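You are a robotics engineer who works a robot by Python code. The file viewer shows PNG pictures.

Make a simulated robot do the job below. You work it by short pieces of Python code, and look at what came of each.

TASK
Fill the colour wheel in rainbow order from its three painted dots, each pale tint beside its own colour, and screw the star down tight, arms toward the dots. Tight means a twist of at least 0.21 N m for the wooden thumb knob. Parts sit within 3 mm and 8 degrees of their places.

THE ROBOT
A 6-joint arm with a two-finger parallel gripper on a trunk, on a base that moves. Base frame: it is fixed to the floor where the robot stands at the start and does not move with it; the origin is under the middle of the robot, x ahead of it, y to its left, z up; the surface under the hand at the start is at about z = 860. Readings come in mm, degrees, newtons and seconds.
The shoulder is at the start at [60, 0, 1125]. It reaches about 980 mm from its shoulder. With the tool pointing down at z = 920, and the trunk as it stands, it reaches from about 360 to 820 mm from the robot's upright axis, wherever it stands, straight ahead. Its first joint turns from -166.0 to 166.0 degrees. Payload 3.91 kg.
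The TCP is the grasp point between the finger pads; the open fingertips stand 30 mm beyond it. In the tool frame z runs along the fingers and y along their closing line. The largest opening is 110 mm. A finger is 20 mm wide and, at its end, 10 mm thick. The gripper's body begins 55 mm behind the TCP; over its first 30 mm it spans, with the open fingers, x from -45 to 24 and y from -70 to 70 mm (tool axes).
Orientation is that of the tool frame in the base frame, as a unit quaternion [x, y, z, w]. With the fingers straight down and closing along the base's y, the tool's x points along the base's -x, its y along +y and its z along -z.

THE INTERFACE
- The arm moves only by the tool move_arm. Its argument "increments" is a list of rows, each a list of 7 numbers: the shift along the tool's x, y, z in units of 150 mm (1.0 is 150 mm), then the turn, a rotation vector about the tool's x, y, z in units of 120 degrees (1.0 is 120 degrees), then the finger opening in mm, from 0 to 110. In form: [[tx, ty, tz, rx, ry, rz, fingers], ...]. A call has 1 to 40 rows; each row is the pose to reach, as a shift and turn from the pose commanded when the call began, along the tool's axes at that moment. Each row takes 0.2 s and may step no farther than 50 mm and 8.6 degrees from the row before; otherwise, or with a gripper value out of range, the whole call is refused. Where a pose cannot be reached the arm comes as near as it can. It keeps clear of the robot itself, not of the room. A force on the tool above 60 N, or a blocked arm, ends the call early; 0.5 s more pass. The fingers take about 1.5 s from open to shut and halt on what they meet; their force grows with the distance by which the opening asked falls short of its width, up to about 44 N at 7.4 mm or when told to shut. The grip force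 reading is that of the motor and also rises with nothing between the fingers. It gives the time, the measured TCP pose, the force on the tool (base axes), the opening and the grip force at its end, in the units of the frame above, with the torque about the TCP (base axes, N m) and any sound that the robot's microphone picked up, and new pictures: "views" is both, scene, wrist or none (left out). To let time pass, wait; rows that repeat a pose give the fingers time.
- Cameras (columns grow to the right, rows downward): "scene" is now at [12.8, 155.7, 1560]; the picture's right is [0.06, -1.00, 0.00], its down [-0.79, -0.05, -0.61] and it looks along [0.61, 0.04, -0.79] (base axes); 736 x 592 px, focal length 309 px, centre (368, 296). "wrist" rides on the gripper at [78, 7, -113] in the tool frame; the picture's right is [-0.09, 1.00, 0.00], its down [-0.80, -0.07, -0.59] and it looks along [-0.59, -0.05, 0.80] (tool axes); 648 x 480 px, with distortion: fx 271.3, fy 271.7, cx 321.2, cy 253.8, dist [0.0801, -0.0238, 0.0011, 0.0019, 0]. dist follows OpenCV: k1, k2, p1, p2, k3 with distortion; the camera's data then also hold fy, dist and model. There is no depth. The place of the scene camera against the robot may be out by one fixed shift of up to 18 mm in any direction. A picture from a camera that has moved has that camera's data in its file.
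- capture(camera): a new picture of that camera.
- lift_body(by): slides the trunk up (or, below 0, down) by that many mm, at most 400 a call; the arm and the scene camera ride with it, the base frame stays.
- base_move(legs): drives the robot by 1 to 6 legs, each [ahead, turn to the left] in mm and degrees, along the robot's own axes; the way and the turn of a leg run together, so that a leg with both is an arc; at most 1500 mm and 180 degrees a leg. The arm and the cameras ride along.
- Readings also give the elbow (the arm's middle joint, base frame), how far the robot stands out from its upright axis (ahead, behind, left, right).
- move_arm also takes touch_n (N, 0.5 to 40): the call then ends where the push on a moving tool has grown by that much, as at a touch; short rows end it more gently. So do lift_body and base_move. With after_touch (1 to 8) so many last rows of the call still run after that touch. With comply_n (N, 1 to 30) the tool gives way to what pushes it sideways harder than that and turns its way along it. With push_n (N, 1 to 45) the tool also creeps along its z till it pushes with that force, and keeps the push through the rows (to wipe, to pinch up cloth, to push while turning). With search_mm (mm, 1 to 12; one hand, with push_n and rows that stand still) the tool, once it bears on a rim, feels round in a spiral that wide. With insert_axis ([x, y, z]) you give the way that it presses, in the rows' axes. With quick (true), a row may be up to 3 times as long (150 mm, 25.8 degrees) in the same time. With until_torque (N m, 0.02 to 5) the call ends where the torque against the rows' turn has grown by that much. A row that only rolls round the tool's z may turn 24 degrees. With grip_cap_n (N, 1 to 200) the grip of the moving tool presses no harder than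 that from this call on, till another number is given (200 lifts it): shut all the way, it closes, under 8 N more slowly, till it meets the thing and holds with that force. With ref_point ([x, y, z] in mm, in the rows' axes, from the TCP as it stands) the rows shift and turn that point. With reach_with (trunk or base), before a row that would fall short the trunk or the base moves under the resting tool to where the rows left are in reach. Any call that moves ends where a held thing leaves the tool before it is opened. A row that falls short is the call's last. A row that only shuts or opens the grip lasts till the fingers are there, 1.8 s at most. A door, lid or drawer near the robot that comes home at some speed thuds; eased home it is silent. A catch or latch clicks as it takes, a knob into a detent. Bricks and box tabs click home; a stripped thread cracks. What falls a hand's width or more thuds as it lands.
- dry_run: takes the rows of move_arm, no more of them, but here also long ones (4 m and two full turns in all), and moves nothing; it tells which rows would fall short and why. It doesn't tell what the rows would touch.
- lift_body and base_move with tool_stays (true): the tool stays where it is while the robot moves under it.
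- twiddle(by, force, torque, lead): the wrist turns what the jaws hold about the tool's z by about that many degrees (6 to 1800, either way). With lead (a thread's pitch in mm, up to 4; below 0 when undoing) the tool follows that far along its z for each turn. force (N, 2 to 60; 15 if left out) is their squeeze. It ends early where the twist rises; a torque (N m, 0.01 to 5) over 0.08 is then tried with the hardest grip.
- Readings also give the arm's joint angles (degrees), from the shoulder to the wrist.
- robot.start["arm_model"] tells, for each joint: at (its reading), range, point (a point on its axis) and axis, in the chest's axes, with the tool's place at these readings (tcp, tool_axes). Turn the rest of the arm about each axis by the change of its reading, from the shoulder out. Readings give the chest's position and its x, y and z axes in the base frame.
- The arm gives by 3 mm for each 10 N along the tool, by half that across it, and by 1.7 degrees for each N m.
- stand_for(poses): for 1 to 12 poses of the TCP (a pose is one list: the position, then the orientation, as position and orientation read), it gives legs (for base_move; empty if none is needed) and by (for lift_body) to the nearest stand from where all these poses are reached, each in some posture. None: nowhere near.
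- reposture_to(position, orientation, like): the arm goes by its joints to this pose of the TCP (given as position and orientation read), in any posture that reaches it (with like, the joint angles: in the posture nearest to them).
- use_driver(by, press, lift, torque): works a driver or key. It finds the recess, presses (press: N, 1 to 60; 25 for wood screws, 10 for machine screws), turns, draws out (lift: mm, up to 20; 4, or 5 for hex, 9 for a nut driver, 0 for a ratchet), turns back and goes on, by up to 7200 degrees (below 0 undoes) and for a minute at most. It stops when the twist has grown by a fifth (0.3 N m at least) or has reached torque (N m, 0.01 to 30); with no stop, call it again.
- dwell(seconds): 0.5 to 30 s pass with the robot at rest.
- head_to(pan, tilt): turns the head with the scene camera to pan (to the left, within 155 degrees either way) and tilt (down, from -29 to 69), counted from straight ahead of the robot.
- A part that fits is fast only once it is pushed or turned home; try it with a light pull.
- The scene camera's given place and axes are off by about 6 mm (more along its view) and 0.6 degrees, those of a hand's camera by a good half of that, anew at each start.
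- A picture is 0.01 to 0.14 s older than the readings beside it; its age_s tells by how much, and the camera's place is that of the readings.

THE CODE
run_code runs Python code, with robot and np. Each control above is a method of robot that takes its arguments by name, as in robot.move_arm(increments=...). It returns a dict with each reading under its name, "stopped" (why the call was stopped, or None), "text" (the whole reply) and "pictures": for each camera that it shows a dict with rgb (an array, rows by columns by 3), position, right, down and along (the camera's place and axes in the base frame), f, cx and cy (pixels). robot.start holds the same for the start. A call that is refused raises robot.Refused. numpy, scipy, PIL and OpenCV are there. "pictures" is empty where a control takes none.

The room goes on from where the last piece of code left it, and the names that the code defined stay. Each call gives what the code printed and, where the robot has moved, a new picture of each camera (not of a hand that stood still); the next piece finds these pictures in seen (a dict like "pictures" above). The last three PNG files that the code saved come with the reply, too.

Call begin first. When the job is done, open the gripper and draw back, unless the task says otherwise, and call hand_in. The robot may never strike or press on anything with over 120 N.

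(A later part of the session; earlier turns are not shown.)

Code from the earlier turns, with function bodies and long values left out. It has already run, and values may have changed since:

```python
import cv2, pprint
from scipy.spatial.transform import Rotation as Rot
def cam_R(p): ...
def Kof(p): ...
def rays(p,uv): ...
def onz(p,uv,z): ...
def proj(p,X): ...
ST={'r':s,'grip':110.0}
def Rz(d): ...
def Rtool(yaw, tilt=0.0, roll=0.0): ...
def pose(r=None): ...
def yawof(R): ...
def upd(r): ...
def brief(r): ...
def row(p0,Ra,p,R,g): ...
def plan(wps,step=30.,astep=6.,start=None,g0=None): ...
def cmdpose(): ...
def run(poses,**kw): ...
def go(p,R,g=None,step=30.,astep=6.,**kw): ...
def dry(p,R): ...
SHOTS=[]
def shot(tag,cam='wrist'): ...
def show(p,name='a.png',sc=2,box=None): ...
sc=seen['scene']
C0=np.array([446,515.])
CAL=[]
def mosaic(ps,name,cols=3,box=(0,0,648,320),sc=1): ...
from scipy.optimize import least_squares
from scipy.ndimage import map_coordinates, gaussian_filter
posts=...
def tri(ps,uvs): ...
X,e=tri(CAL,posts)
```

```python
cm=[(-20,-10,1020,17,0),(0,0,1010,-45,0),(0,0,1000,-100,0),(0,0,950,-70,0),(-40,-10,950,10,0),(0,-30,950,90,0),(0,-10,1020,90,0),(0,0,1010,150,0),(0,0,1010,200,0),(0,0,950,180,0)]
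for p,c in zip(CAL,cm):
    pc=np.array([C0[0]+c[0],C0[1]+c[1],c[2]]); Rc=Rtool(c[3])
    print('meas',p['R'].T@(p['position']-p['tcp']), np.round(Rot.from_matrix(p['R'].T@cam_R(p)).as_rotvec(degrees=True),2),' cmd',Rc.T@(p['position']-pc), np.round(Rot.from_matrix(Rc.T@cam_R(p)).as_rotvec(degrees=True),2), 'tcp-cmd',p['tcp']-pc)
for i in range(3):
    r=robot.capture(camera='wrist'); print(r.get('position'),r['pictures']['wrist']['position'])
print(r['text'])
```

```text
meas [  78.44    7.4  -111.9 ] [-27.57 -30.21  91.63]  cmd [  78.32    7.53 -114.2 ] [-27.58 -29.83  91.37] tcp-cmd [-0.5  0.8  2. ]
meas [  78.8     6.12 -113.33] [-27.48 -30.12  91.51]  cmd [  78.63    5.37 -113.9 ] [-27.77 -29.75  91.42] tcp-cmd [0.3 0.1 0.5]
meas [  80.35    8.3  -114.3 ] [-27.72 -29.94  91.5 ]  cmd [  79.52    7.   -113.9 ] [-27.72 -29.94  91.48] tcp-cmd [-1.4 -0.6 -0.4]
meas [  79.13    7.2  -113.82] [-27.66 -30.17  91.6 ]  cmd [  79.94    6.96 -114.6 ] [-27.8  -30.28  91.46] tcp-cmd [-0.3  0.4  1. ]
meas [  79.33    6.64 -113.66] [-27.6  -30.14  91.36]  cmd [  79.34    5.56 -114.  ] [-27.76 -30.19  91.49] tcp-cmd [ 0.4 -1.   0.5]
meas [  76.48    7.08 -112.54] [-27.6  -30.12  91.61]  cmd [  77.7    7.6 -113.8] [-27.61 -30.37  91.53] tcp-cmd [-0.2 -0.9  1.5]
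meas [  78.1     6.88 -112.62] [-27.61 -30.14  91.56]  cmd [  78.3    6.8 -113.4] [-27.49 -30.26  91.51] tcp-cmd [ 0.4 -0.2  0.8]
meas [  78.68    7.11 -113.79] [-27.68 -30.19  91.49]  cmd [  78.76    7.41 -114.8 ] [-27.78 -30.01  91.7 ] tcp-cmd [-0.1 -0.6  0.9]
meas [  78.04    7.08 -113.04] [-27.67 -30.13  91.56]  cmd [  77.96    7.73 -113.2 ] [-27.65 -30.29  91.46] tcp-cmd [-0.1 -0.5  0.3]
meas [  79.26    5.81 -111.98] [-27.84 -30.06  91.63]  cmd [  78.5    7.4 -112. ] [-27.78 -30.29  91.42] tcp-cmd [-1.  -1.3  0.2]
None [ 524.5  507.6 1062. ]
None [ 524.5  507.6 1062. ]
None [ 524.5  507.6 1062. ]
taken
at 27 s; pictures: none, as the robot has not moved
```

```python
def corr(p,ce):
    q=dict(p); Rc=cam_R(p); U,_,Vt=np.linalg.svd(Rc); Rc=U@Vt
    q['position']=np.array(p['position'])+Rc@ce[:3]
    Rn=Rc@Rot.from_rotvec(ce[3:6],degrees=True).as_matrix()
    q['right'],q['down'],q['along']=Rn.T; return q
def pol(r,a): return np.array([r*np.cos(np.radians(a)),r*np.sin(np.radians(a))])
def wheel_segs(W):
    cx,cy,phi,z,a1,a2=W[:6]; c=np.array([cx,cy]); S=[]; k=1/np.cos(np.radians(15))
    for i in range(12):
        a=phi+30*i
        S.append((c+pol(a1*k,a-15),c+pol(a1*k,a+15)))
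        S.append((c+pol(a2*k,a-15),c+pol(a2*k,a+15)))
        S.append((c+pol(a1*k,a+15),c+pol(a2*k,a+15)))
    for i in range(6):
        a=phi+60*i+30; S.append((c+pol(40,a),c+pol(a1,a)))
    return np.array([[np.r_[u,z],np.r_[v,z]] for u,v in S])
FM=np.zeros((480,648),np.uint8)
cv2.fillPoly(FM,[np.array([(0,480),(60,345),(125,295),(200,210),(228,206),(238,240),(215,292),(440,282),(412,228),(416,190),(442,190),(478,216),(530,275),(562,300),(648,420),(648,480)])],1)
def visible(uv,mask=FM,m=6):
    ok=(uv[:,0]>m)&(uv[:,0]<647-m)&(uv[:,1]>m)&(uv[:,1]<479-m)
    o=np.zeros(len(uv),bool); ii=np.where(ok)[0]
    o[ii]=mask[uv[ii,1].astype(int),uv[ii,0].astype(int)]==0
    return o
TS=np.linspace(.2,.8,5)
def wheel_pts(W):
    S=wheel_segs(W); X=(S[:,0,None]*(1-TS)[:,None]+S[:,1,None]*TS[:,None]).reshape(-1,3)
    D=np.repeat(S[:,1]-S[:,0],len(TS),0); D/=np.linalg.norm(D,axis=1)[:,None]; return X,D
def ridge_obs(p,W,rng,mask=FM):
    X,D=wheel_pts(W); uv=proj(p,X); t=proj(p,X+D)-uv; t/=np.linalg.norm(t,axis=1)[:,None]; n=np.c_[-t[:,1],t[:,0]]
    g=p['rgb'].astype(float).mean(2); g=gaussian_filter(g,1.3)-gaussian_filter(g,3.5)
    ss=np.arange(-rng,rng+.01,.1); pr=0
    for k in (-2,-1,0,1,2):
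        Q=uv[:,None]+ss[None,:,None]*n[:,None]+k*t[:,None]
        pr=pr+map_coordinates(g,[Q[...,1],Q[...,0]],order=1)/5
    j=pr.argmax(1); ok=visible(uv,mask)&(j>0)&(j<len(ss)-1)&(pr.max(1)>3)
    return np.where(ok)[0],(uv+ss[j][:,None]*n)[ok],n[ok]
W=np.array([431.5,501,17.5,886,98,149]); CE=np.zeros(6)
for rng in (9,6,4,3,3):
    OB=[ridge_obs(corr(p,CE),W,rng) for p in CAL]
    def res(x):
        X,_=wheel_pts(x[:6]); return np.concatenate([((proj(corr(p,x[6:]),X[i])-u)*n).sum(1) for p,(i,u,n) in zip(CAL,OB)]+[x[6:9]/3,x[9:12]/.4])
    o=least_squares(res,np.r_[W,CE],loss='soft_l1',f_scale=.7); W,CE=o.x[:6],o.x[6:]
    print(W,CE,np.std(o.fun),len(o.fun))
def draw(p,segs,sc=2,col=(255,0,0),im=None):
    if im is None: im=cv2.resize(p['rgb'],None,fx=sc,fy=sc,interpolation=cv2.INTER_CUBIC)
    for a,b in segs:
        X=a+(b-a)*np.linspace(0,1,8)[:,None]
        if ((X-p['position'])@p['along']).min()<20: continue
        uv=(proj(p,X)+.5)*sc-.5
        if np.abs(uv).max()<5000: cv2.polylines(im,[np.round(uv*16).astype(np.int32)],False,col,1,cv2.LINE_AA,4)
    return im
mosaic([draw(corr(p,CE),wheel_segs(W)) for p in (CAL[0],CAL[2],CAL[5],CAL[9])],'a.png',2,(0,0,1296,640),.75)
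```

```text
[431.38 500.83  20.09 893.89  96.92 150.41] [-2.84  5.4  -5.21  0.12  1.17 -1.91] 1.395588517907742 1360
[431.37 500.82  20.06 892.18  96.91 150.41] [-2.76  4.26 -3.84  0.08  1.14 -1.89] 0.9188898849520314 1366
[431.38 500.81  20.08 892.64  96.9  150.43] [-2.77  4.55 -4.17  0.09  1.15 -1.9 ] 0.8546004720016558 1373
[431.38 500.81  20.08 893.06  96.88 150.41] [-2.78  4.81 -4.47  0.09  1.16 -1.9 ] 0.8411292681430647 1372
[431.38 500.81  20.07 893.15  96.89 150.42] [-2.77  4.86 -4.56  0.09  1.15 -1.89] 0.8416931336714878 1372
at 27 s; pictures: a.png
```

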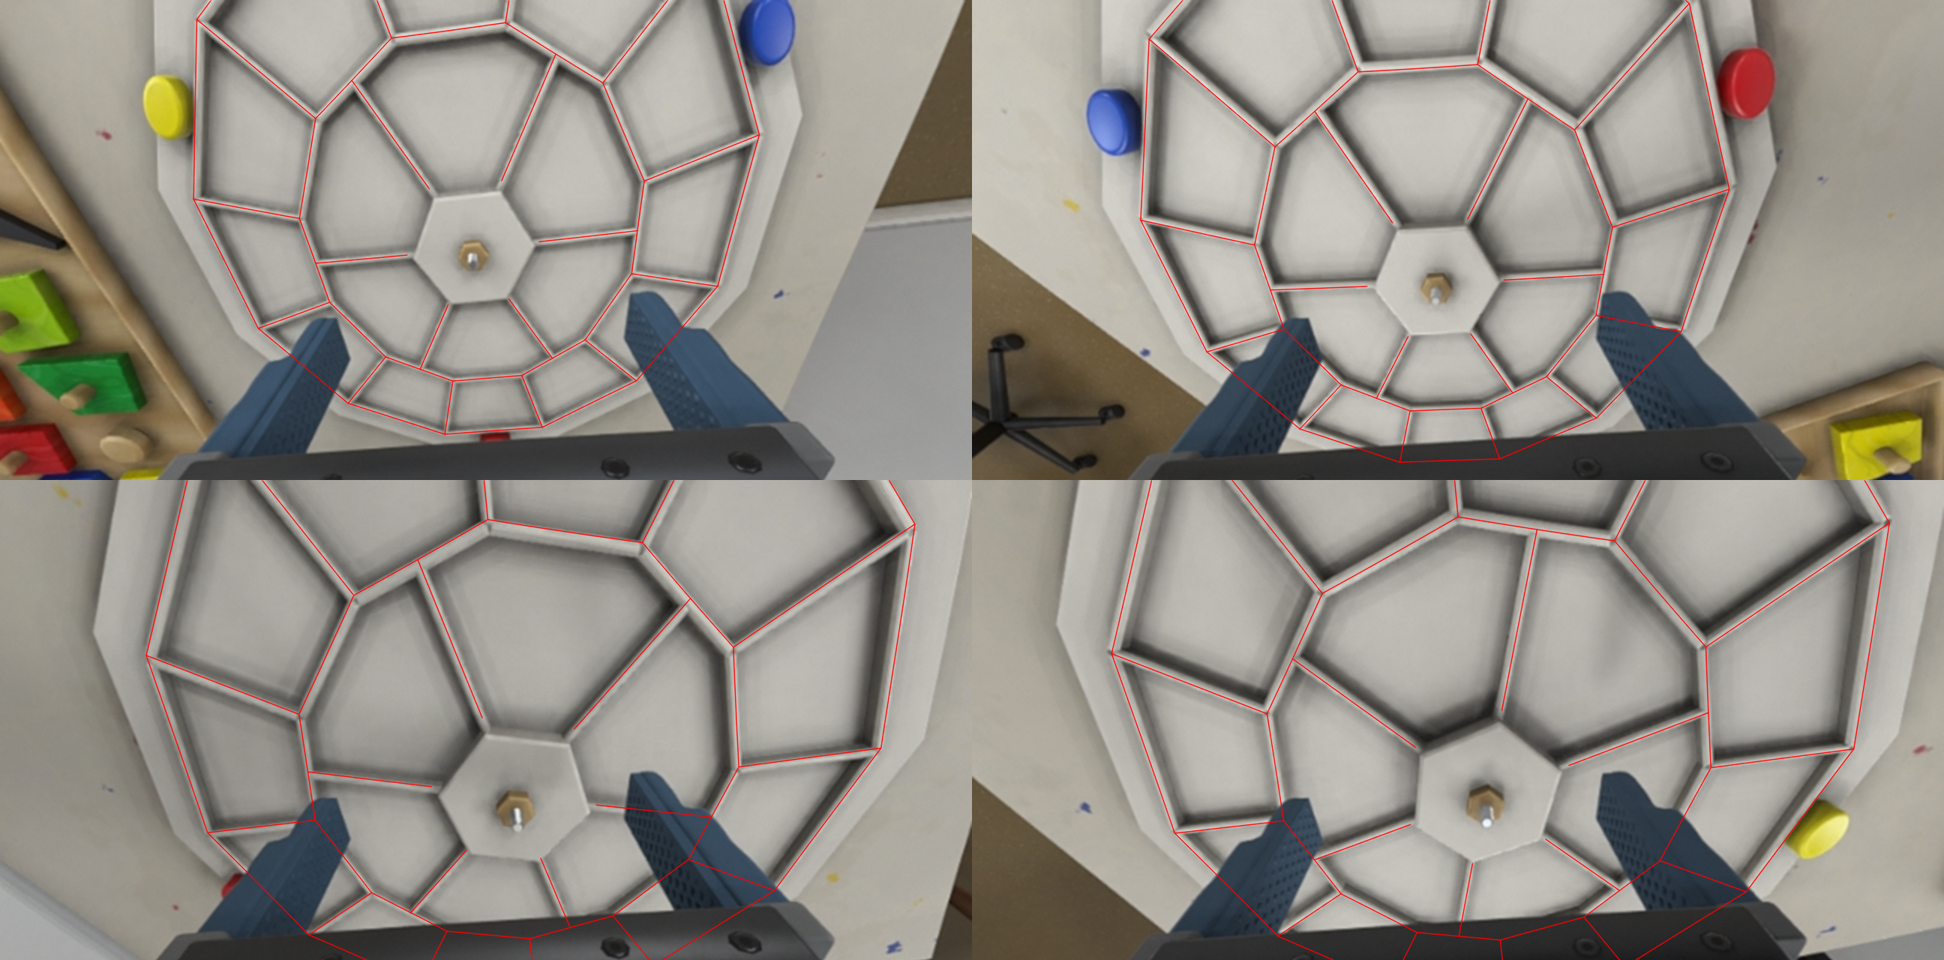

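```python
def goy(p,yaw,tilt=0,g=None,roll=0,step=30,astep=8,**kw):
    g=ST['grip'] if g is None else g
    p0,Ra=cmdpose(); cur=ST['yaw']; ct=ST.get('tilt',0); cr=ST.get('roll',0); p1=np.array(p,float)
    n=max(1,int(np.ceil(max(np.linalg.norm(p1-p0)/step,np.linalg.norm([yaw-cur,tilt-ct,roll-cr])/astep))))
    ps=[(p0+(p1-p0)*k,Rtool(cur+(yaw-cur)*k,ct+(tilt-ct)*k,cr+(roll-cr)*k),g) for k in np.arange(1,n+1)/n]
    r=run(ps,**kw); ST['yaw']=yaw; ST['tilt']=tilt; ST['roll']=roll
    if r['stopped']:
        y=yawof(pose()[1]); ST['yaw']=y+360*np.round((yaw-y)/360)
    return r
for (x,y,z,yaw,tilt,roll) in [(440,500,1040,180,0,0),(430,400,1030,110,0,0),(530,480,1000,90,0,0),(330,480,1000,90,0,0),(330,600,1000,17,0,0),(400,400,1000,17,0,0),(430,500,1000,17,30,0),(430,500,1000,17,10,20),(430,500,1000,17,10,-20),(360,480,980,17,-12,0),(450,500,1070,17,20,0)]:
    r=goy((x,y,z),yaw,tilt,110,roll); r=upd(robot.dwell(seconds=0.5)); brief(r); CAL.append(shot('cal'))
CAL.append(SHOTS[0])
W=np.array([431.4,500.8,18,888,97,150.4]); CE=np.zeros(6)
for rng in (7,6,4,3,3):
    OB=[ridge_obs(corr(p,CE),W,rng) for p in CAL]
    o=least_squares(res,np.r_[W,CE],loss='soft_l1',f_scale=.7); W,CE=o.x[:6],o.x[6:]
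    print(W,CE,np.std(o.fun),len(o.fun))
mosaic([draw(corr(p,CE),wheel_segs(W)) for p in (CAL[12],CAL[15],CAL[16],CAL[20])],'a.png',2,(0,0,1296,640),.75)
```

```text
t 29.2 p [ 438.9  500.1 1040.8] yaw -179.9 z [ -0.1   0.2 -57.3] F [-0.2, 0.3, -0.1] T [0.01, 0.0, -0.01] w 110.0 gf 0.0 J [-52.7, 40.8, 0.0, 80.0, 0.2, 59.2, -127.5] stop None {}
t 31.9 p [ 429.8  399.2 1030.6] yaw 110.2 z [  0.3   0.2 -57.3] F [0.0, 0.1, -0.5] T [0.03, 0.01, -0.03] w 110.0 gf 0.1 J [-47.2, 30.9, 0.0, 99.8, 0.0, 49.1, -62.9] stop None {}
t 33.8 p [530.1 480.2 999.4] yaw 89.9 z [ -0.   -0.2 -57.3] F [0.6, -0.3, -0.3] T [0.0, 0.03, 0.05] w 110.0 gf 0.0 J [-45.6, 49.9, 0.0, 69.3, -0.1, 60.9, -44.3] stop None {}
t 36.1 p [ 331.   480.9 1001.5] yaw 90.0 z [  0.   -0.2 -57.3] F [0.3, -0.3, 0.4] T [0.01, 0.01, -0.03] w 110.0 gf 0.1 J [-60.7, 34.4, 0.0, 99.1, -0.1, 46.6, -29.3] stop None {}
t 39.0 p [ 330.8  599.6 1002.1] yaw 17.0 z [ -0.1   0.2 -57.3] F [0.1, -0.4, -0.7] T [-0.03, -0.02, 0.01] w 110.0 gf 0.1 J [-65.7, 47.7, 0.0, 73.7, 0.2, 58.6, 48.7] stop None {}
t 41.5 p [ 400.7  399.8 1000.5] yaw 17.0 z [ -0.1   0.2 -57.3] F [0.7, 0.5, -0.5] T [0.01, -0.03, 0.02] w 110.0 gf 0.0 J [-49.5, 31.4, 0.0, 104.7, 0.3, 43.9, 32.3] stop None {}
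t 43.3 p [ 429.   498.4 1001.2] yaw 17.0 z [-27.4  -8.4 -49.6] F [0.5, -0.6, -0.1] T [0.01, -0.01, 0.03] w 110.0 gf 0.1 J [-48.6, 57.3, 0.0, 59.0, 15.1, 89.9, 27.9] stop None {}
t 45.0 p [ 430.   500.2 1000.9] yaw 18.9 z [ -3.2 -21.4 -53.1] F [0.2, -0.4, -0.4] T [0.0, 0.0, 0.03] w 110.0 gf 0.1 J [-56.5, 54.0, 0.0, 63.7, -9.2, 82.6, 40.5] stop None {}
t 46.9 p [ 429.4  499.2 1001. ] yaw 15.4 z [-14.6  16.1 -53. ] F [1.0, 0.5, 0.4] T [-0.03, 0.02, 0.01] w 110.0 gf 0.1 J [-46.4, 42.6, 0.0, 86.2, 28.3, 52.9, 13.4] stop None {}
t 48.6 p [360.6 480.  981.1] yaw 17.0 z [ 11.4   3.4 -56.1] F [0.7, -0.1, 0.2] T [-0.05, 0.03, 0.02] w 110.0 gf 0.0 J [-61.0, 34.9, 0.0, 103.2, -14.7, 34.2, 55.6] stop None {}
t 50.5 p [ 449.2  499.9 1071. ] yaw 17.1 z [-18.7  -5.7 -53.9] F [0.3, 0.0, -0.1] T [-0.01, -0.01, -0.02] w 110.0 gf 0.1 J [-48.8, 49.8, 0.0, 60.1, 10.3, 87.1, 29.7] stop None {}
[431.33 501.24  17.96 883.67  97.67 151.54] [ 0.17 -0.94  0.97 -0.03 -0.03 -0.17] 1.149764033878872 3019
[431.32 501.24  17.95 883.6   97.68 151.56] [ 0.19 -0.93  1.04 -0.02 -0.03 -0.16] 1.0597233320713457 3056
[431.33 501.24  17.95 883.67  97.68 151.53] [ 0.22 -0.92  0.99 -0.02 -0.04 -0.17] 0.9931306342644998 3062
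[431.33 501.25  17.94 883.75  97.65 151.5 ] [ 0.2  -0.85  0.96 -0.01 -0.03 -0.16] 0.9487377040362401 3039
[431.33 501.25  17.94 883.76  97.65 151.5 ] [ 0.17 -0.84  0.93 -0.01 -0.03 -0.15] 0.9384266521043964 3032
at 50 s; pictures: scene, wrist, a.png
```

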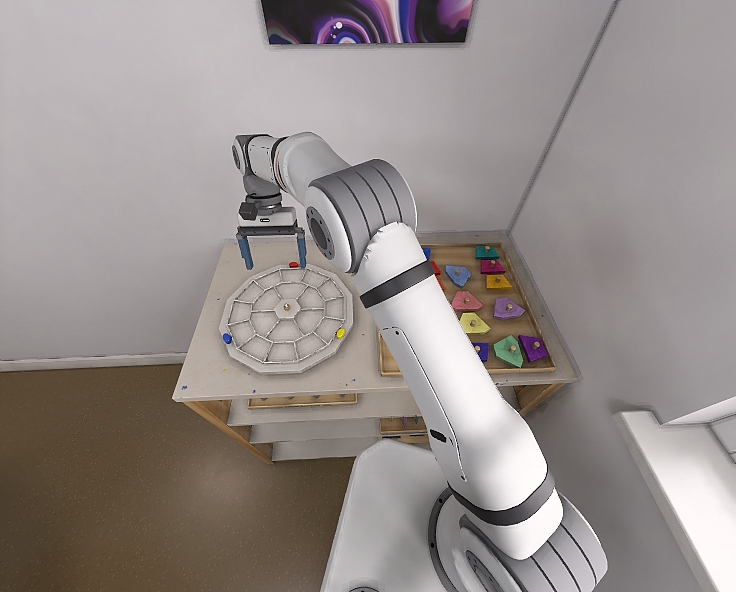

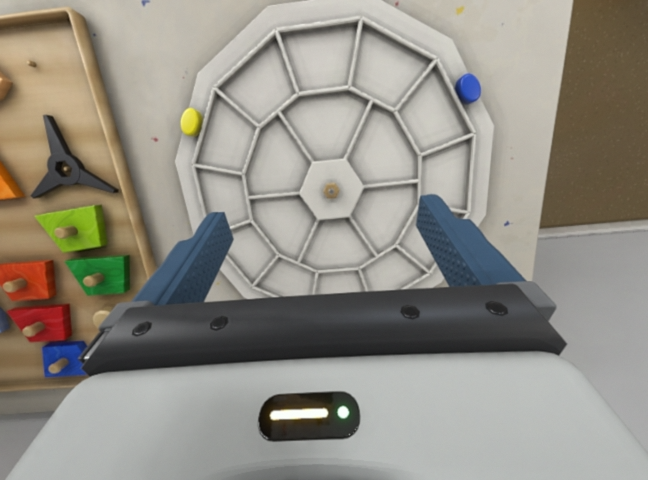

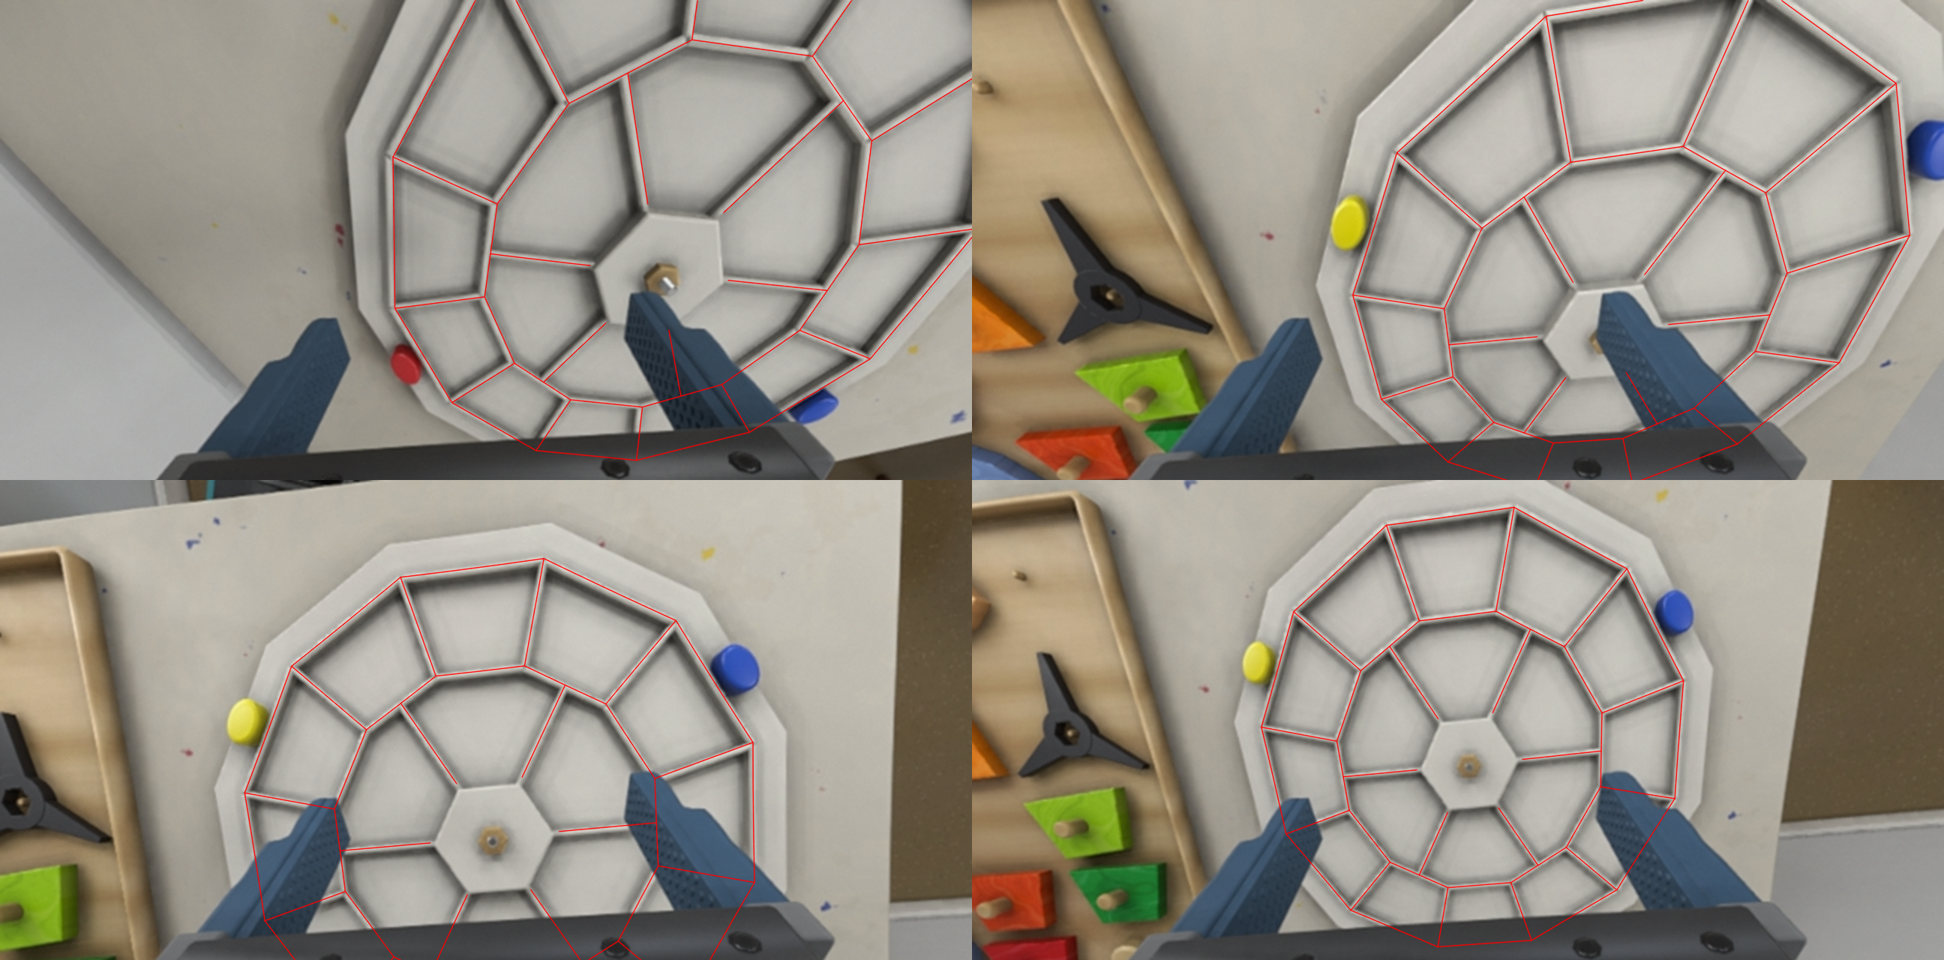

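```python
def refine(p,W=None,mask=FM,rngs=(4,3),prior=(1.0,.25)):
    W=globals()['W'] if W is None else W
    q0=corr(p,CE); d=np.zeros(6); X,_=wheel_pts(W)
    for rng in rngs:
        i,u,n=ridge_obs(corr(q0,d),W,rng,mask)
        f=lambda x:np.r_[((proj(corr(q0,x),X[i])-u)*n).sum(1),x[:3]/prior[0]*1.,x[3:]/prior[1]*1.]
        o=least_squares(f,d,loss='soft_l1',f_scale=.7); d=o.x
    return corr(q0,d),d,np.std(o.fun),len(i)
TC=np.mean([p['R'].T@(corr(p,CE)['position']-p['tcp']) for p in CAL],0)
RC=Rot.from_matrix([p['R'].T@cam_R(corr(p,CE)) for p in CAL]).mean().as_matrix()
print('cam in tool',TC)
def tool_from_cam(q):
    Rt=cam_R(q)@RC.T; return q['position']-Rt@TC,Rt
cm2=[(C0[0]+c[0],C0[1]+c[1],c[2]) for c in cm]+[(440,500,1040),(430,400,1030),(530,480,1000),(330,480,1000),(330,600,1000),(400,400,1000),(430,500,1000),(430,500,1000),(430,500,1000),(360,480,980),(450,500,1070),(400,500,1020)]
E=[]
for p,c in zip(CAL,cm2):
    q,d,sd,n=refine(p); t,Rt=tool_from_cam(q); t0,_=tool_from_cam(corr(p,CE))
    E.append(np.r_[t-t0,t-p['tcp'],t-c,t-(t0+p['tcp']+c)/3])
E=np.array(E); print(E.mean(0)); print(E.std(0))
N_=np.array([np.cos(np.radians(17.3)),np.sin(np.radians(17.3))]); T_=np.array([-N_[1],N_[0]])
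def nt(n,t,z): return np.r_[n*N_+t*T_,z]
TR=[]
for (n,t,z,yaw,tilt) in [(600,50,1050,17,20),(690,20,1020,17,15),(690,-130,1020,17,15),(560,-130,1020,17,15),(470,-130,1020,17,15),(470,0,1020,17,15)]:
    r=goy(nt(n,t,z),yaw,tilt,110); r=upd(robot.dwell(seconds=0.5)); brief(r); TR.append(shot('tray'))
mosaic(TR,'a.png',2,sc=1.5)
```

```text
cam in tool [  78.65    7.25 -111.83]
[-0.09  0.05 -0.18  0.2   0.42 -0.24  0.06  0.11  0.63  0.06  0.2   0.07]
[0.83 0.62 0.46 0.49 0.55 0.59 0.49 0.53 0.37 0.4  0.33 0.27]
t 53.4 p [ 557.9  225.4 1050.5] yaw 17.1 z [-18.5  -5.7 -53.9] F [0.1, 0.0, 0.2] T [0.0, 0.05, 0.0] w 110.0 gf 0.1 J [-23.6, 39.4, 0.0, 83.0, 2.3, 77.3, 5.7] stop None {}
t 55.1 p [ 652.3  223.2 1020.3] yaw 17.1 z [-14.3  -4.4 -55.3] F [0.8, -0.6, -0.4] T [-0.03, 0.0, 0.04] w 110.0 gf 0.1 J [-20.4, 51.4, 0.0, 64.3, 0.8, 79.4, 3.1] stop None {}
t 57.0 p [ 696.    80.6 1020.1] yaw 17.1 z [-14.3  -4.4 -55.3] F [1.1, -0.8, -0.3] T [0.0, 0.01, -0.01] w 110.0 gf 0.0 J [-8.0, 52.8, 0.0, 61.4, -2.4, 80.7, -8.3] stop None {}
t 58.9 p [ 574.6   43.4 1020.3] yaw 17.1 z [-14.3  -4.4 -55.3] F [-0.1, -0.1, 0.0] T [-0.01, 0.01, -0.01] w 110.0 gf 0.2 J [-5.9, 35.2, 0.0, 95.3, -3.3, 64.3, -9.3] stop None {}
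t 60.4 p [ 487.    14.6 1021.2] yaw 17.1 z [-14.4  -4.5 -55.3] F [0.9, 0.4, 0.0] T [-0.01, 0.0, 0.01] w 110.0 gf 0.1 J [-3.7, 25.3, 0.0, 113.1, -4.2, 56.3, -10.5] stop None {}
t 62.3 p [ 447.5  139.9 1021.3] yaw 17.1 z [-14.3  -4.4 -55.3] F [0.3, 0.3, -0.1] T [-0.02, -0.02, 0.02] w 110.0 gf 0.1 J [-19.6, 23.7, 0.0, 115.7, 0.7, 55.7, 2.1] stop None {}
at 62 s; pictures: scene, wrist, a.png
```

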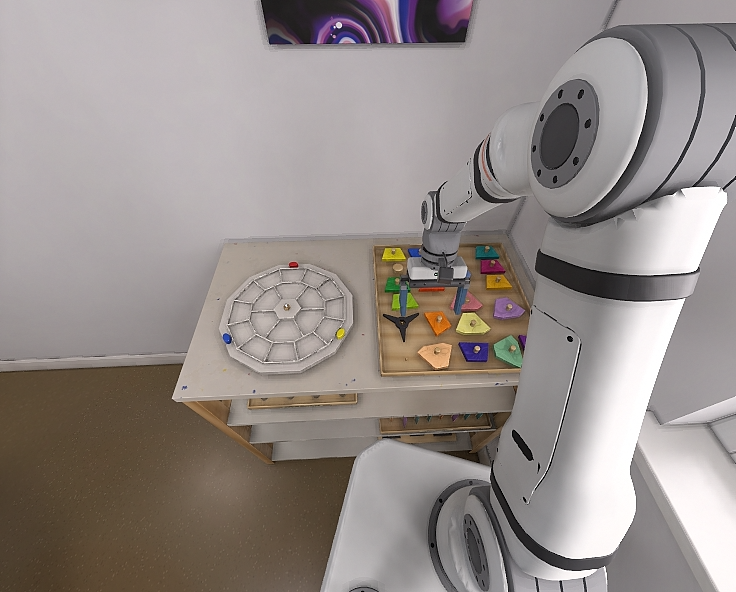

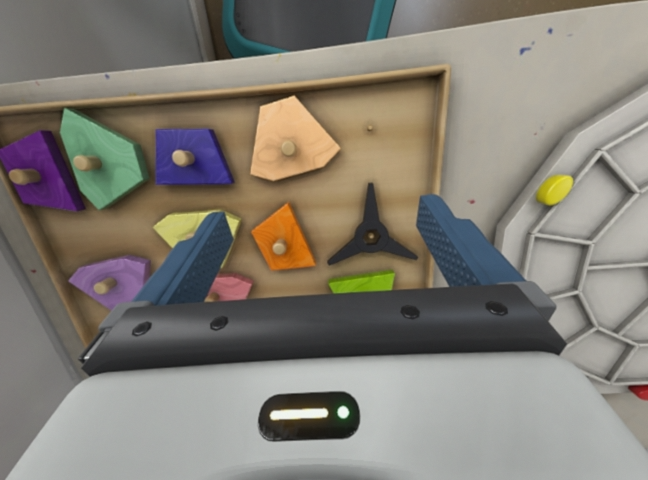

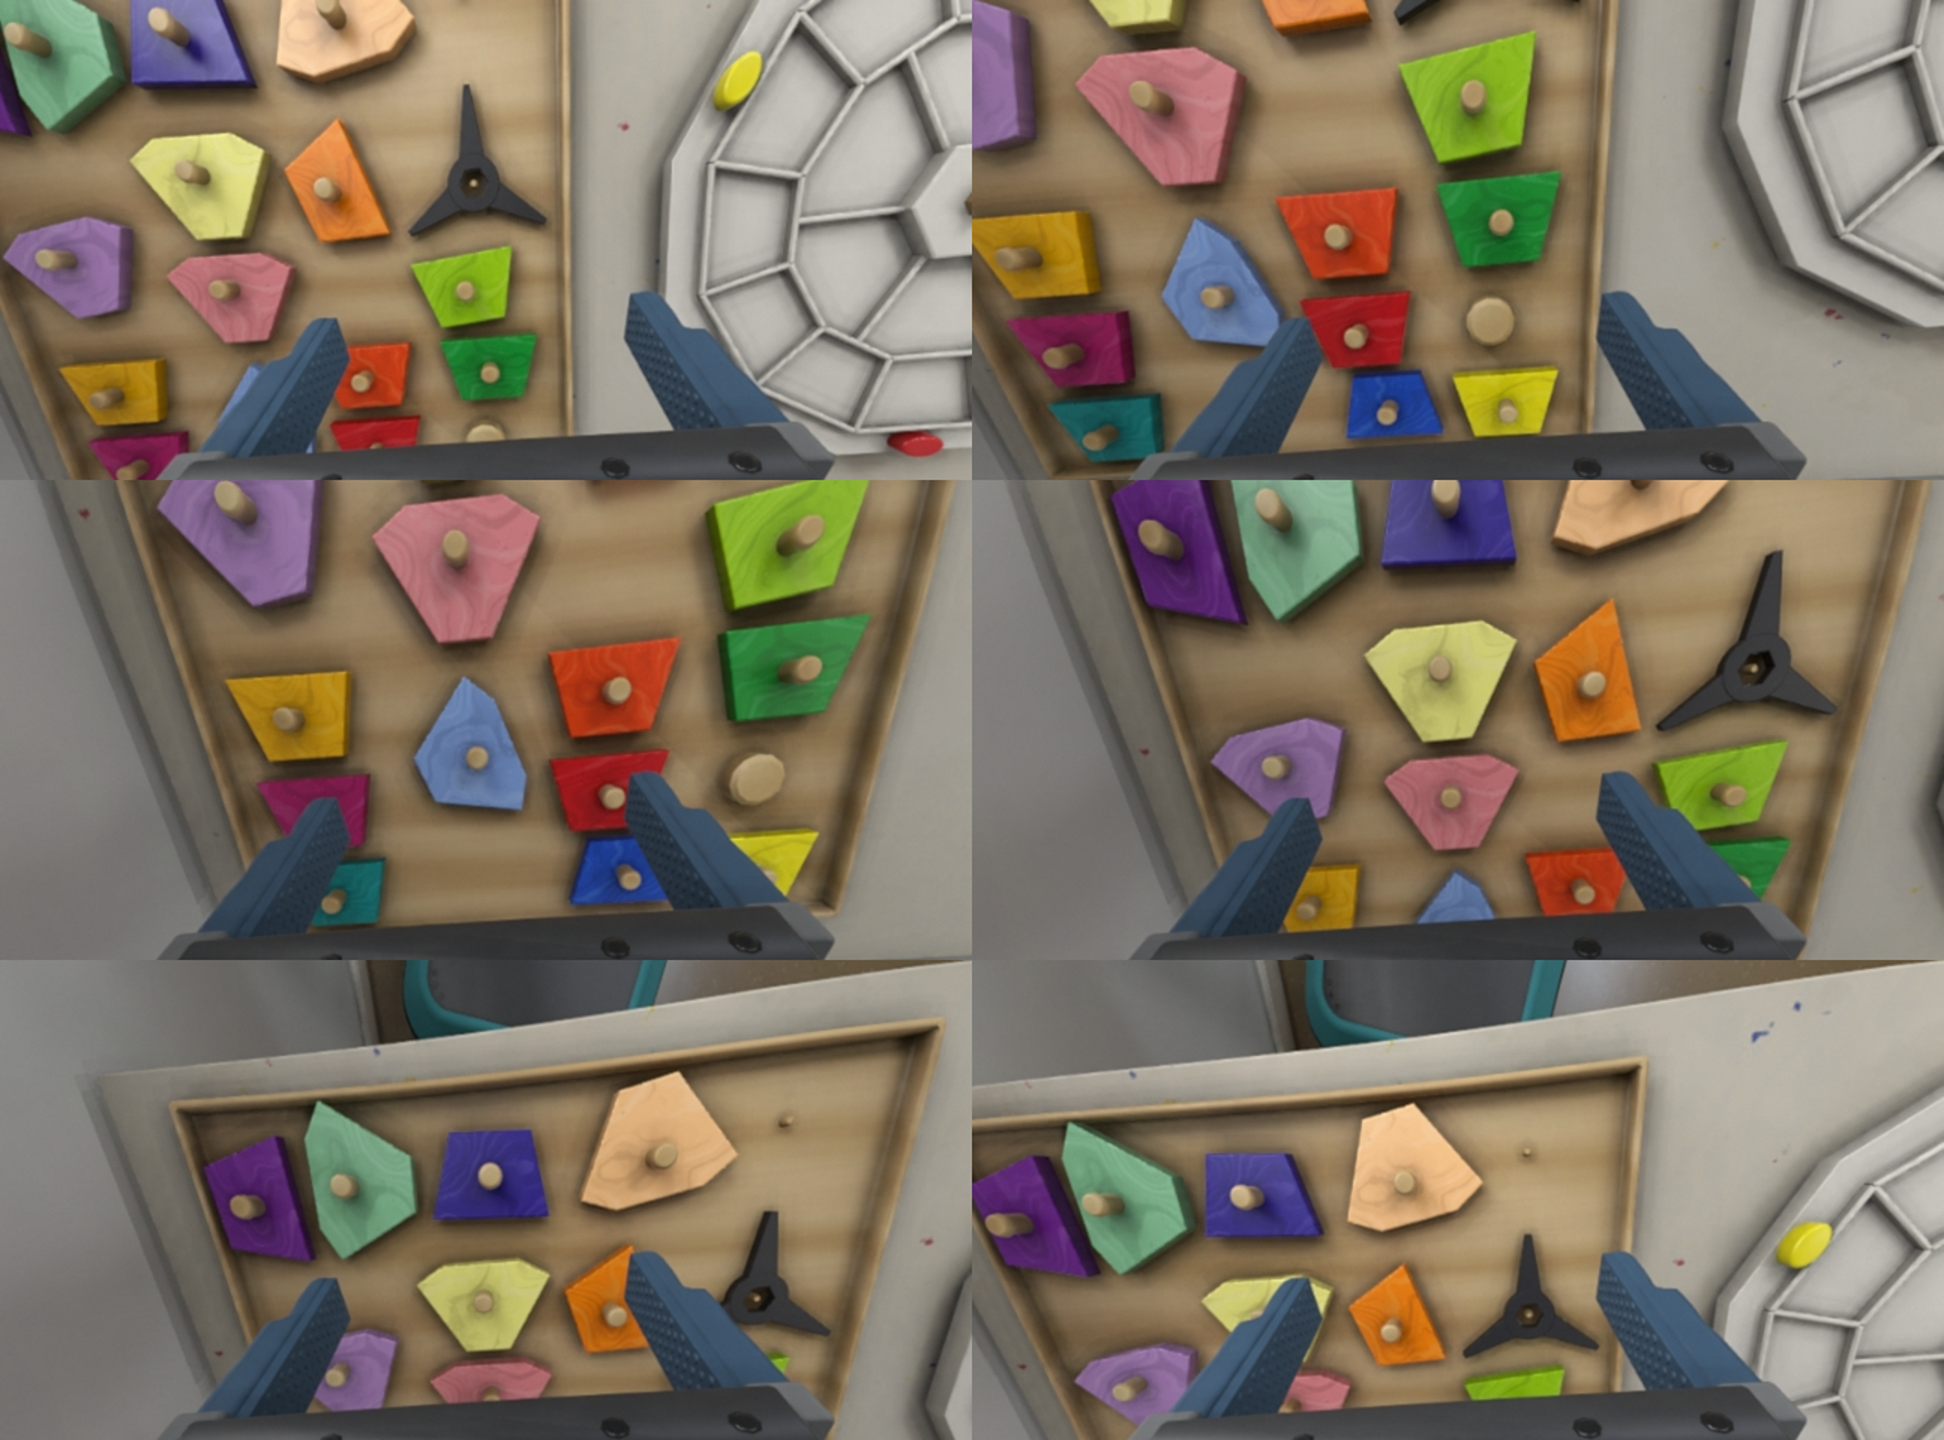

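```python
def best(p,cmd=None):
    """camera from mean of camera reading, tcp reading (and command)"""
    q=corr(p,CE); t0,R0_=tool_from_cam(q)
    ts=[t0*.25,p['tcp']*.35]; Rs=[R0_,p['R']]; w=.6
    cmd=cmd or p.get('cmd')
    if cmd is not None: ts.append((cmd[0]+[0,0,.6])*.4); Rs.append(cmd[1]); w+=.4
    t=sum(ts)/w; R=Rot.from_matrix(Rs).mean().as_matrix()
    return cam_at(p,t,R)
def cam_at(p,t,R):
    q=dict(p); q['position']=t+R@TC; q['right'],q['down'],q['along']=(R@RC).T; q['t']=t; q['Rt']=R; return q
for p,(n,t,z,yaw,tilt) in zip(TR,[(600,50,1050,17,20),(690,20,1020,17,15),(690,-130,1020,17,15),(560,-130,1020,17,15),(470,-130,1020,17,15),(470,0,1020,17,15)]):
    p['cmd']=(nt(n,t,z),Rtool(yaw,tilt))
def shot(tag,cam='wrist'):
    r=robot.capture(camera=cam); p=dict(r['pictures'][cam]); p['tag']=tag; p['tcp'],p['R']=pose(); p['cam']=cam; p['grip']=ST['r']['grip_width']; p['cmd']=ST.get('cmd')
    SHOTS.append(p); return best(p) if cam=='wrist' else p
TB=[best(p) for p in TR]
def mz(pts):
    ps=[];uv=[]
    for x,y in pts:
        i=int(y//480)*2+int(x//972); ps.append(TB[i]); uv.append((((x%972)+.5)/1.5-.5,((y%480)+.5)/1.5-.5))
    return tri(ps,uv)
print('lime peg',mz([(465,291),(1473,96),(810,529),(1734,795)]))
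print('green peg',mz([(490,374),(1501,223),(808,668)]))
print('pink peg',mz([(220,290),(1142,94),(455,542),(1451,798)]))
print('orange peg',mz([(323,189),(1593,685),(616,1317),(1391,1333)]))
print('lime corner',mz([(511,247),(1535,31),(1788,742),(1564,1368)]))
print('lime corner2',mz([(412,264),(1400,65),(1660,763),(1467,1385)]))
print('pink corner',mz([(167,278),(1076,82),(373,537),(1384,787),(430,1387)]))
print('star pin',mz([(473,183),(1754,667),(756,1298),(1529,1314)]))
print('star tip',mz([(467,85),(1777,551),(771,1212),(1528,1235)]))
print('knob',mz([(1490,321),(760,779)]))
print('tray corner',mz([(940,1021),(1644,1060)]))
print('table spot',mz([(623,126),(927,1241),(1679,1262)]))
print('table spot2',mz([(84,513),(1145,751),(219,1353),(1022,1366)]))
print('table corner',mz([(104,1077)]*1+[(104,1077)]) if 0 else onz(TB[4],(104/1.5,117/1.5),860))
def ortho(p,c,half,z,res=.25,ang=0):
    g=np.arange(-half,half,res); U,V=np.meshgrid(g,g); e1=pol(1,ang); e2=pol(1,ang+90)
    XY=np.array(c[:2])+(-V[...,None])*e1+(-U[...,None])*e2   # up = direction ang
    X=np.c_[XY.reshape(-1,2),np.full(U.size,z)]; uv=proj(p,X).astype(np.float32).reshape(*U.shape,2)
    return cv2.remap(p['rgb'],uv[...,0],uv[...,1],cv2.INTER_CUBIC)
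```

```text
lime peg (array([547.48, 207.06, 892.34]), [array([0.8, 0.5]), array([-0.8, -2. ]), array([0.1, 0.8]), array([-0.7,  0.2])])
green peg (array([602.54, 237.13, 891.38]), [array([0.6, 0.5]), array([-0.6, -1.3]), array([-0.4,  0.7])])
pink peg (array([584.99,  39.91, 892.17]), [array([-0.2,  0.2]), array([-0.6, -1. ]), array([0.7, 1.4]), array([-0.2, -0.4])])
orange peg (array([504.94, 104.84, 893.1 ]), [array([1. , 0.1]), array([ 0.3, -0.6]), array([-0.1,  0.2]), array([-0.9,  0.2])])
lime corner (array([511.63, 232.23, 876.21]), [array([ 1.2, -0.1]), array([-0.1, -0.8]), array([-1.2, -0.8]), array([-0.3,  1.1])])
lime corner2 (array([539.14, 165.42, 877.07]), [array([1.1, 0.9]), array([-0.5, -1.8]), array([-0.1,  0.6]), array([-0.7, -0.4])])
pink corner (array([588.62,  -4.54, 879.74]), [array([-0.4,  1. ]), array([-2.6,  1.6]), array([0.8, 0.8]), array([ 0.4, -2. ]), array([ 1.1, -1. ])])
star pin (array([477.35, 196.43, 872.96]), [array([ 0.5, -0.3]), array([ 0. , -0.1]), array([-0. , -0.1]), array([-0.5,  0.3])])
star tip (array([424.95, 180.77, 872.85]), [array([-0. ,  0.4]), array([-0.2,  0.1]), array([ 0.6, -0.2]), array([-0.2, -0.2])])
knob (array([662.45, 246.95, 882.02]), [array([-0. , -0.2]), array([-0. ,  0.2])])
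tray corner (array([323.55, 215.13, 876.32]), [array([-0.2,  0.6]), array([ 0.1, -0.5])])
table spot (array([422.75, 286.49, 862.53]), [array([ 0.6, -0.5]), array([-0.3,  0.3]), array([-0.5,  0.1])])
table spot2 (array([ 608.35, -170.46,  857.88]), [array([0.7, 0.3]), array([0.2, 0.1]), array([-0.2, -0.3]), array([-0.5,  0.3])])
table corner [[ 438.65 -229.3   860.  ]]
at 62 s; pictures: none, as the robot has not moved
```

```python
def pk(x,y,z=892.3):
    i=int(y//480)*2+int(x//972); return onz(TB[i],(((x%972)+.5)/1.5-.5,((y%480)+.5)/1.5-.5),z)[0][:2]
INIT={'red':(1355,337),'redorange':(1337,237),'orange':(1593,685),'amber':(286,719),'yellow':(1508,413),'lime':(1473,96),'green':(1501,223),'teal':(1097,440),'blue':(1387,414),'indigo':(490,1176),'violet':(243,1207),'magenta':(1057,357),
'pink':(455,542),'peach':(665,1155),'paleyellow':(1439,667),'mint':(342,1186),'paleblue':(478,759),'lavender':(1275,767)}
OUT=['red','redorange','orange','amber','yellow','lime','green','teal','blue','indigo','violet','magenta']
INN=['pink','peach','paleyellow','mint','paleblue','lavender']
A1,A2=W[4],W[5]
def poly_from_lines(L):
    V=[]
    for (a,d),(b,e) in zip(L,L[1:]+L[:1]):
        V.append(np.linalg.solve(np.array([pol(1,a),pol(1,b)]),[d,e]))
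    return np.array(V)
SH={'o':np.array([A1+3.5,A2-3.5,3.5,126.]),'i':np.array([34.,A1-3.5,3.5,68.])}
def shape(kind,sh=None):
    r0,r1,d,rp=SH[kind] if sh is None else sh
    if kind=='o': L=[(0,r1),(105,-d),(180,-r0),(255,-d)]
    else: L=[(0,r1),(30,r1),(120,-d),(180,-r0),(240,-d),(330,r1)]
    return poly_from_lines(L)-[rp,0]
def kind(n): return 'o' if n in OUT else 'i'
def place2(V,x): return V@Rz(x[2])[:2,:2].T+x[:2]
def samp(p,uv):
    return np.stack([map_coordinates(p['rgb'][...,c].astype(float),[uv[...,1],uv[...,0]],order=1,mode='nearest') for c in range(3)],-1)
ZT=876.5; ZP=892.3
PC={}
for n,(x,y) in INIT.items():
    c=pk(x,y); p=TB[int(y//480)*2+int(x//972)]; V=shape(kind(n))
    ring=np.array([np.r_[c+pol(17,a),ZT] for a in range(0,360,20)]); uv=proj(p,ring); col=np.median(samp(p,uv[visible(uv)]),0)
    B=np.concatenate([a+(b-a)*np.linspace(0,1,6)[:-1,None] for a,b in zip(V,np.roll(V,-1,0))])
    sc_=[]
    for a in range(0,360,3):
        t=0
        for k,sg in ((.88,1),(1.12,-.5)):
            uv=proj(p,np.c_[place2(B*k,np.r_[c,a]),np.full(len(B),ZT)]); v=visible(uv)
            t+=sg*np.mean(np.exp(-(np.linalg.norm(samp(p,uv[v])-col,axis=1)/25)**2))
        sc_.append(t)
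    PC[n]={'x':np.r_[c,3*np.argmax(sc_)],'col':col}
    print(n,PC[n],round(max(sc_),2))
def circ(c,r,z,n=12): 
    Q=np.array([np.r_[c[:2]+pol(r,a),z] for a in np.arange(n+1)*360/n]); return list(zip(Q[:-1],Q[1:]))
def piece_segs(n,x,zt=None,peg=True):
    zt=ZT if zt is None else zt
    V=np.c_[place2(shape(kind(n)),x),np.full(4 if kind(n)=='o' else 6,zt)]
    return list(zip(V,np.roll(V,-1,0)))+(circ(x,6,zt+ZP-ZT) if peg else [])
allsegs=lambda: sum([piece_segs(n,PC[n]['x']) for n in PC],[])
mosaic([draw(p,allsegs(),col=(255,255,255)) for p in TB],'a.png',2,(0,0,1296,640),.75)
```

```text
red {'x': array([689.93, 162.76, 195.  ]), 'col': array([148.98,  25.23,  28.36])} 0.85
redorange {'x': array([631.65, 145.16, 198.  ]), 'col': array([178.22,  57.29,  28.83])} 0.7
orange {'x': array([505.35, 104.95, 120.  ]), 'col': array([190.18, 102.92,  21.52])} 0.67
amber {'x': array([687.72, -42.84, 192.  ]), 'col': array([164.06, 121.01,  17.94])} 0.75
yellow {'x': array([720.66, 273.85, 195.  ]), 'col': array([187.35, 179.33,  20.25])} 0.76
lime {'x': array([548.54, 207.96, 204.  ]), 'col': array([125.36, 163.3 ,  34.06])} 0.53
green {'x': array([603.45, 237.84, 198.  ]), 'col': array([ 27.69, 113.35,  43.39])} 0.71
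teal {'x': array([804.81,  -3.81, 198.  ]), 'col': array([23.65, 87.46, 84.4 ])} 0.78
blue {'x': array([740.37, 191.62,  18.  ]), 'col': array([ 28.86,  60.25, 142.23])} 0.77
indigo {'x': array([439.46,   6.41,  18.  ]), 'col': array([ 55.27,  47.55, 119.01])} 0.79
violet {'x': array([ 488.61, -133.16,  111.  ]), 'col': array([80.81, 33.54, 99.15])} 0.82
magenta {'x': array([746.29, -22.72, 195.  ]), 'col': array([116.89,  27.51,  70.1 ])} 0.78
pink {'x': array([584.31,  39.28, 105.  ]), 'col': array([180.46, 113.21, 117.17])} 0.67
peach {'x': array([409.62,  99.22,  24.  ]), 'col': array([202.2 , 157.99, 108.7 ])} 0.4
paleyellow {'x': array([514.12,  17.91, 339.  ]), 'col': array([190.69, 187.9 , 106.3 ])} 0.5
mint {'x': array([463.6 , -77.09, 288.  ]), 'col': array([100.43, 143.68, 112.09])} 0.47
paleblue {'x': array([684.95,  72.71, 231.  ]), 'col': array([ 94.56, 117.31, 158.73])} 0.5
lavender {'x': array([590.57, -70.29, 207.  ]), 'col': array([126.63,  96.89, 139.52])} 0.7
at 62 s; pictures: a.png
```

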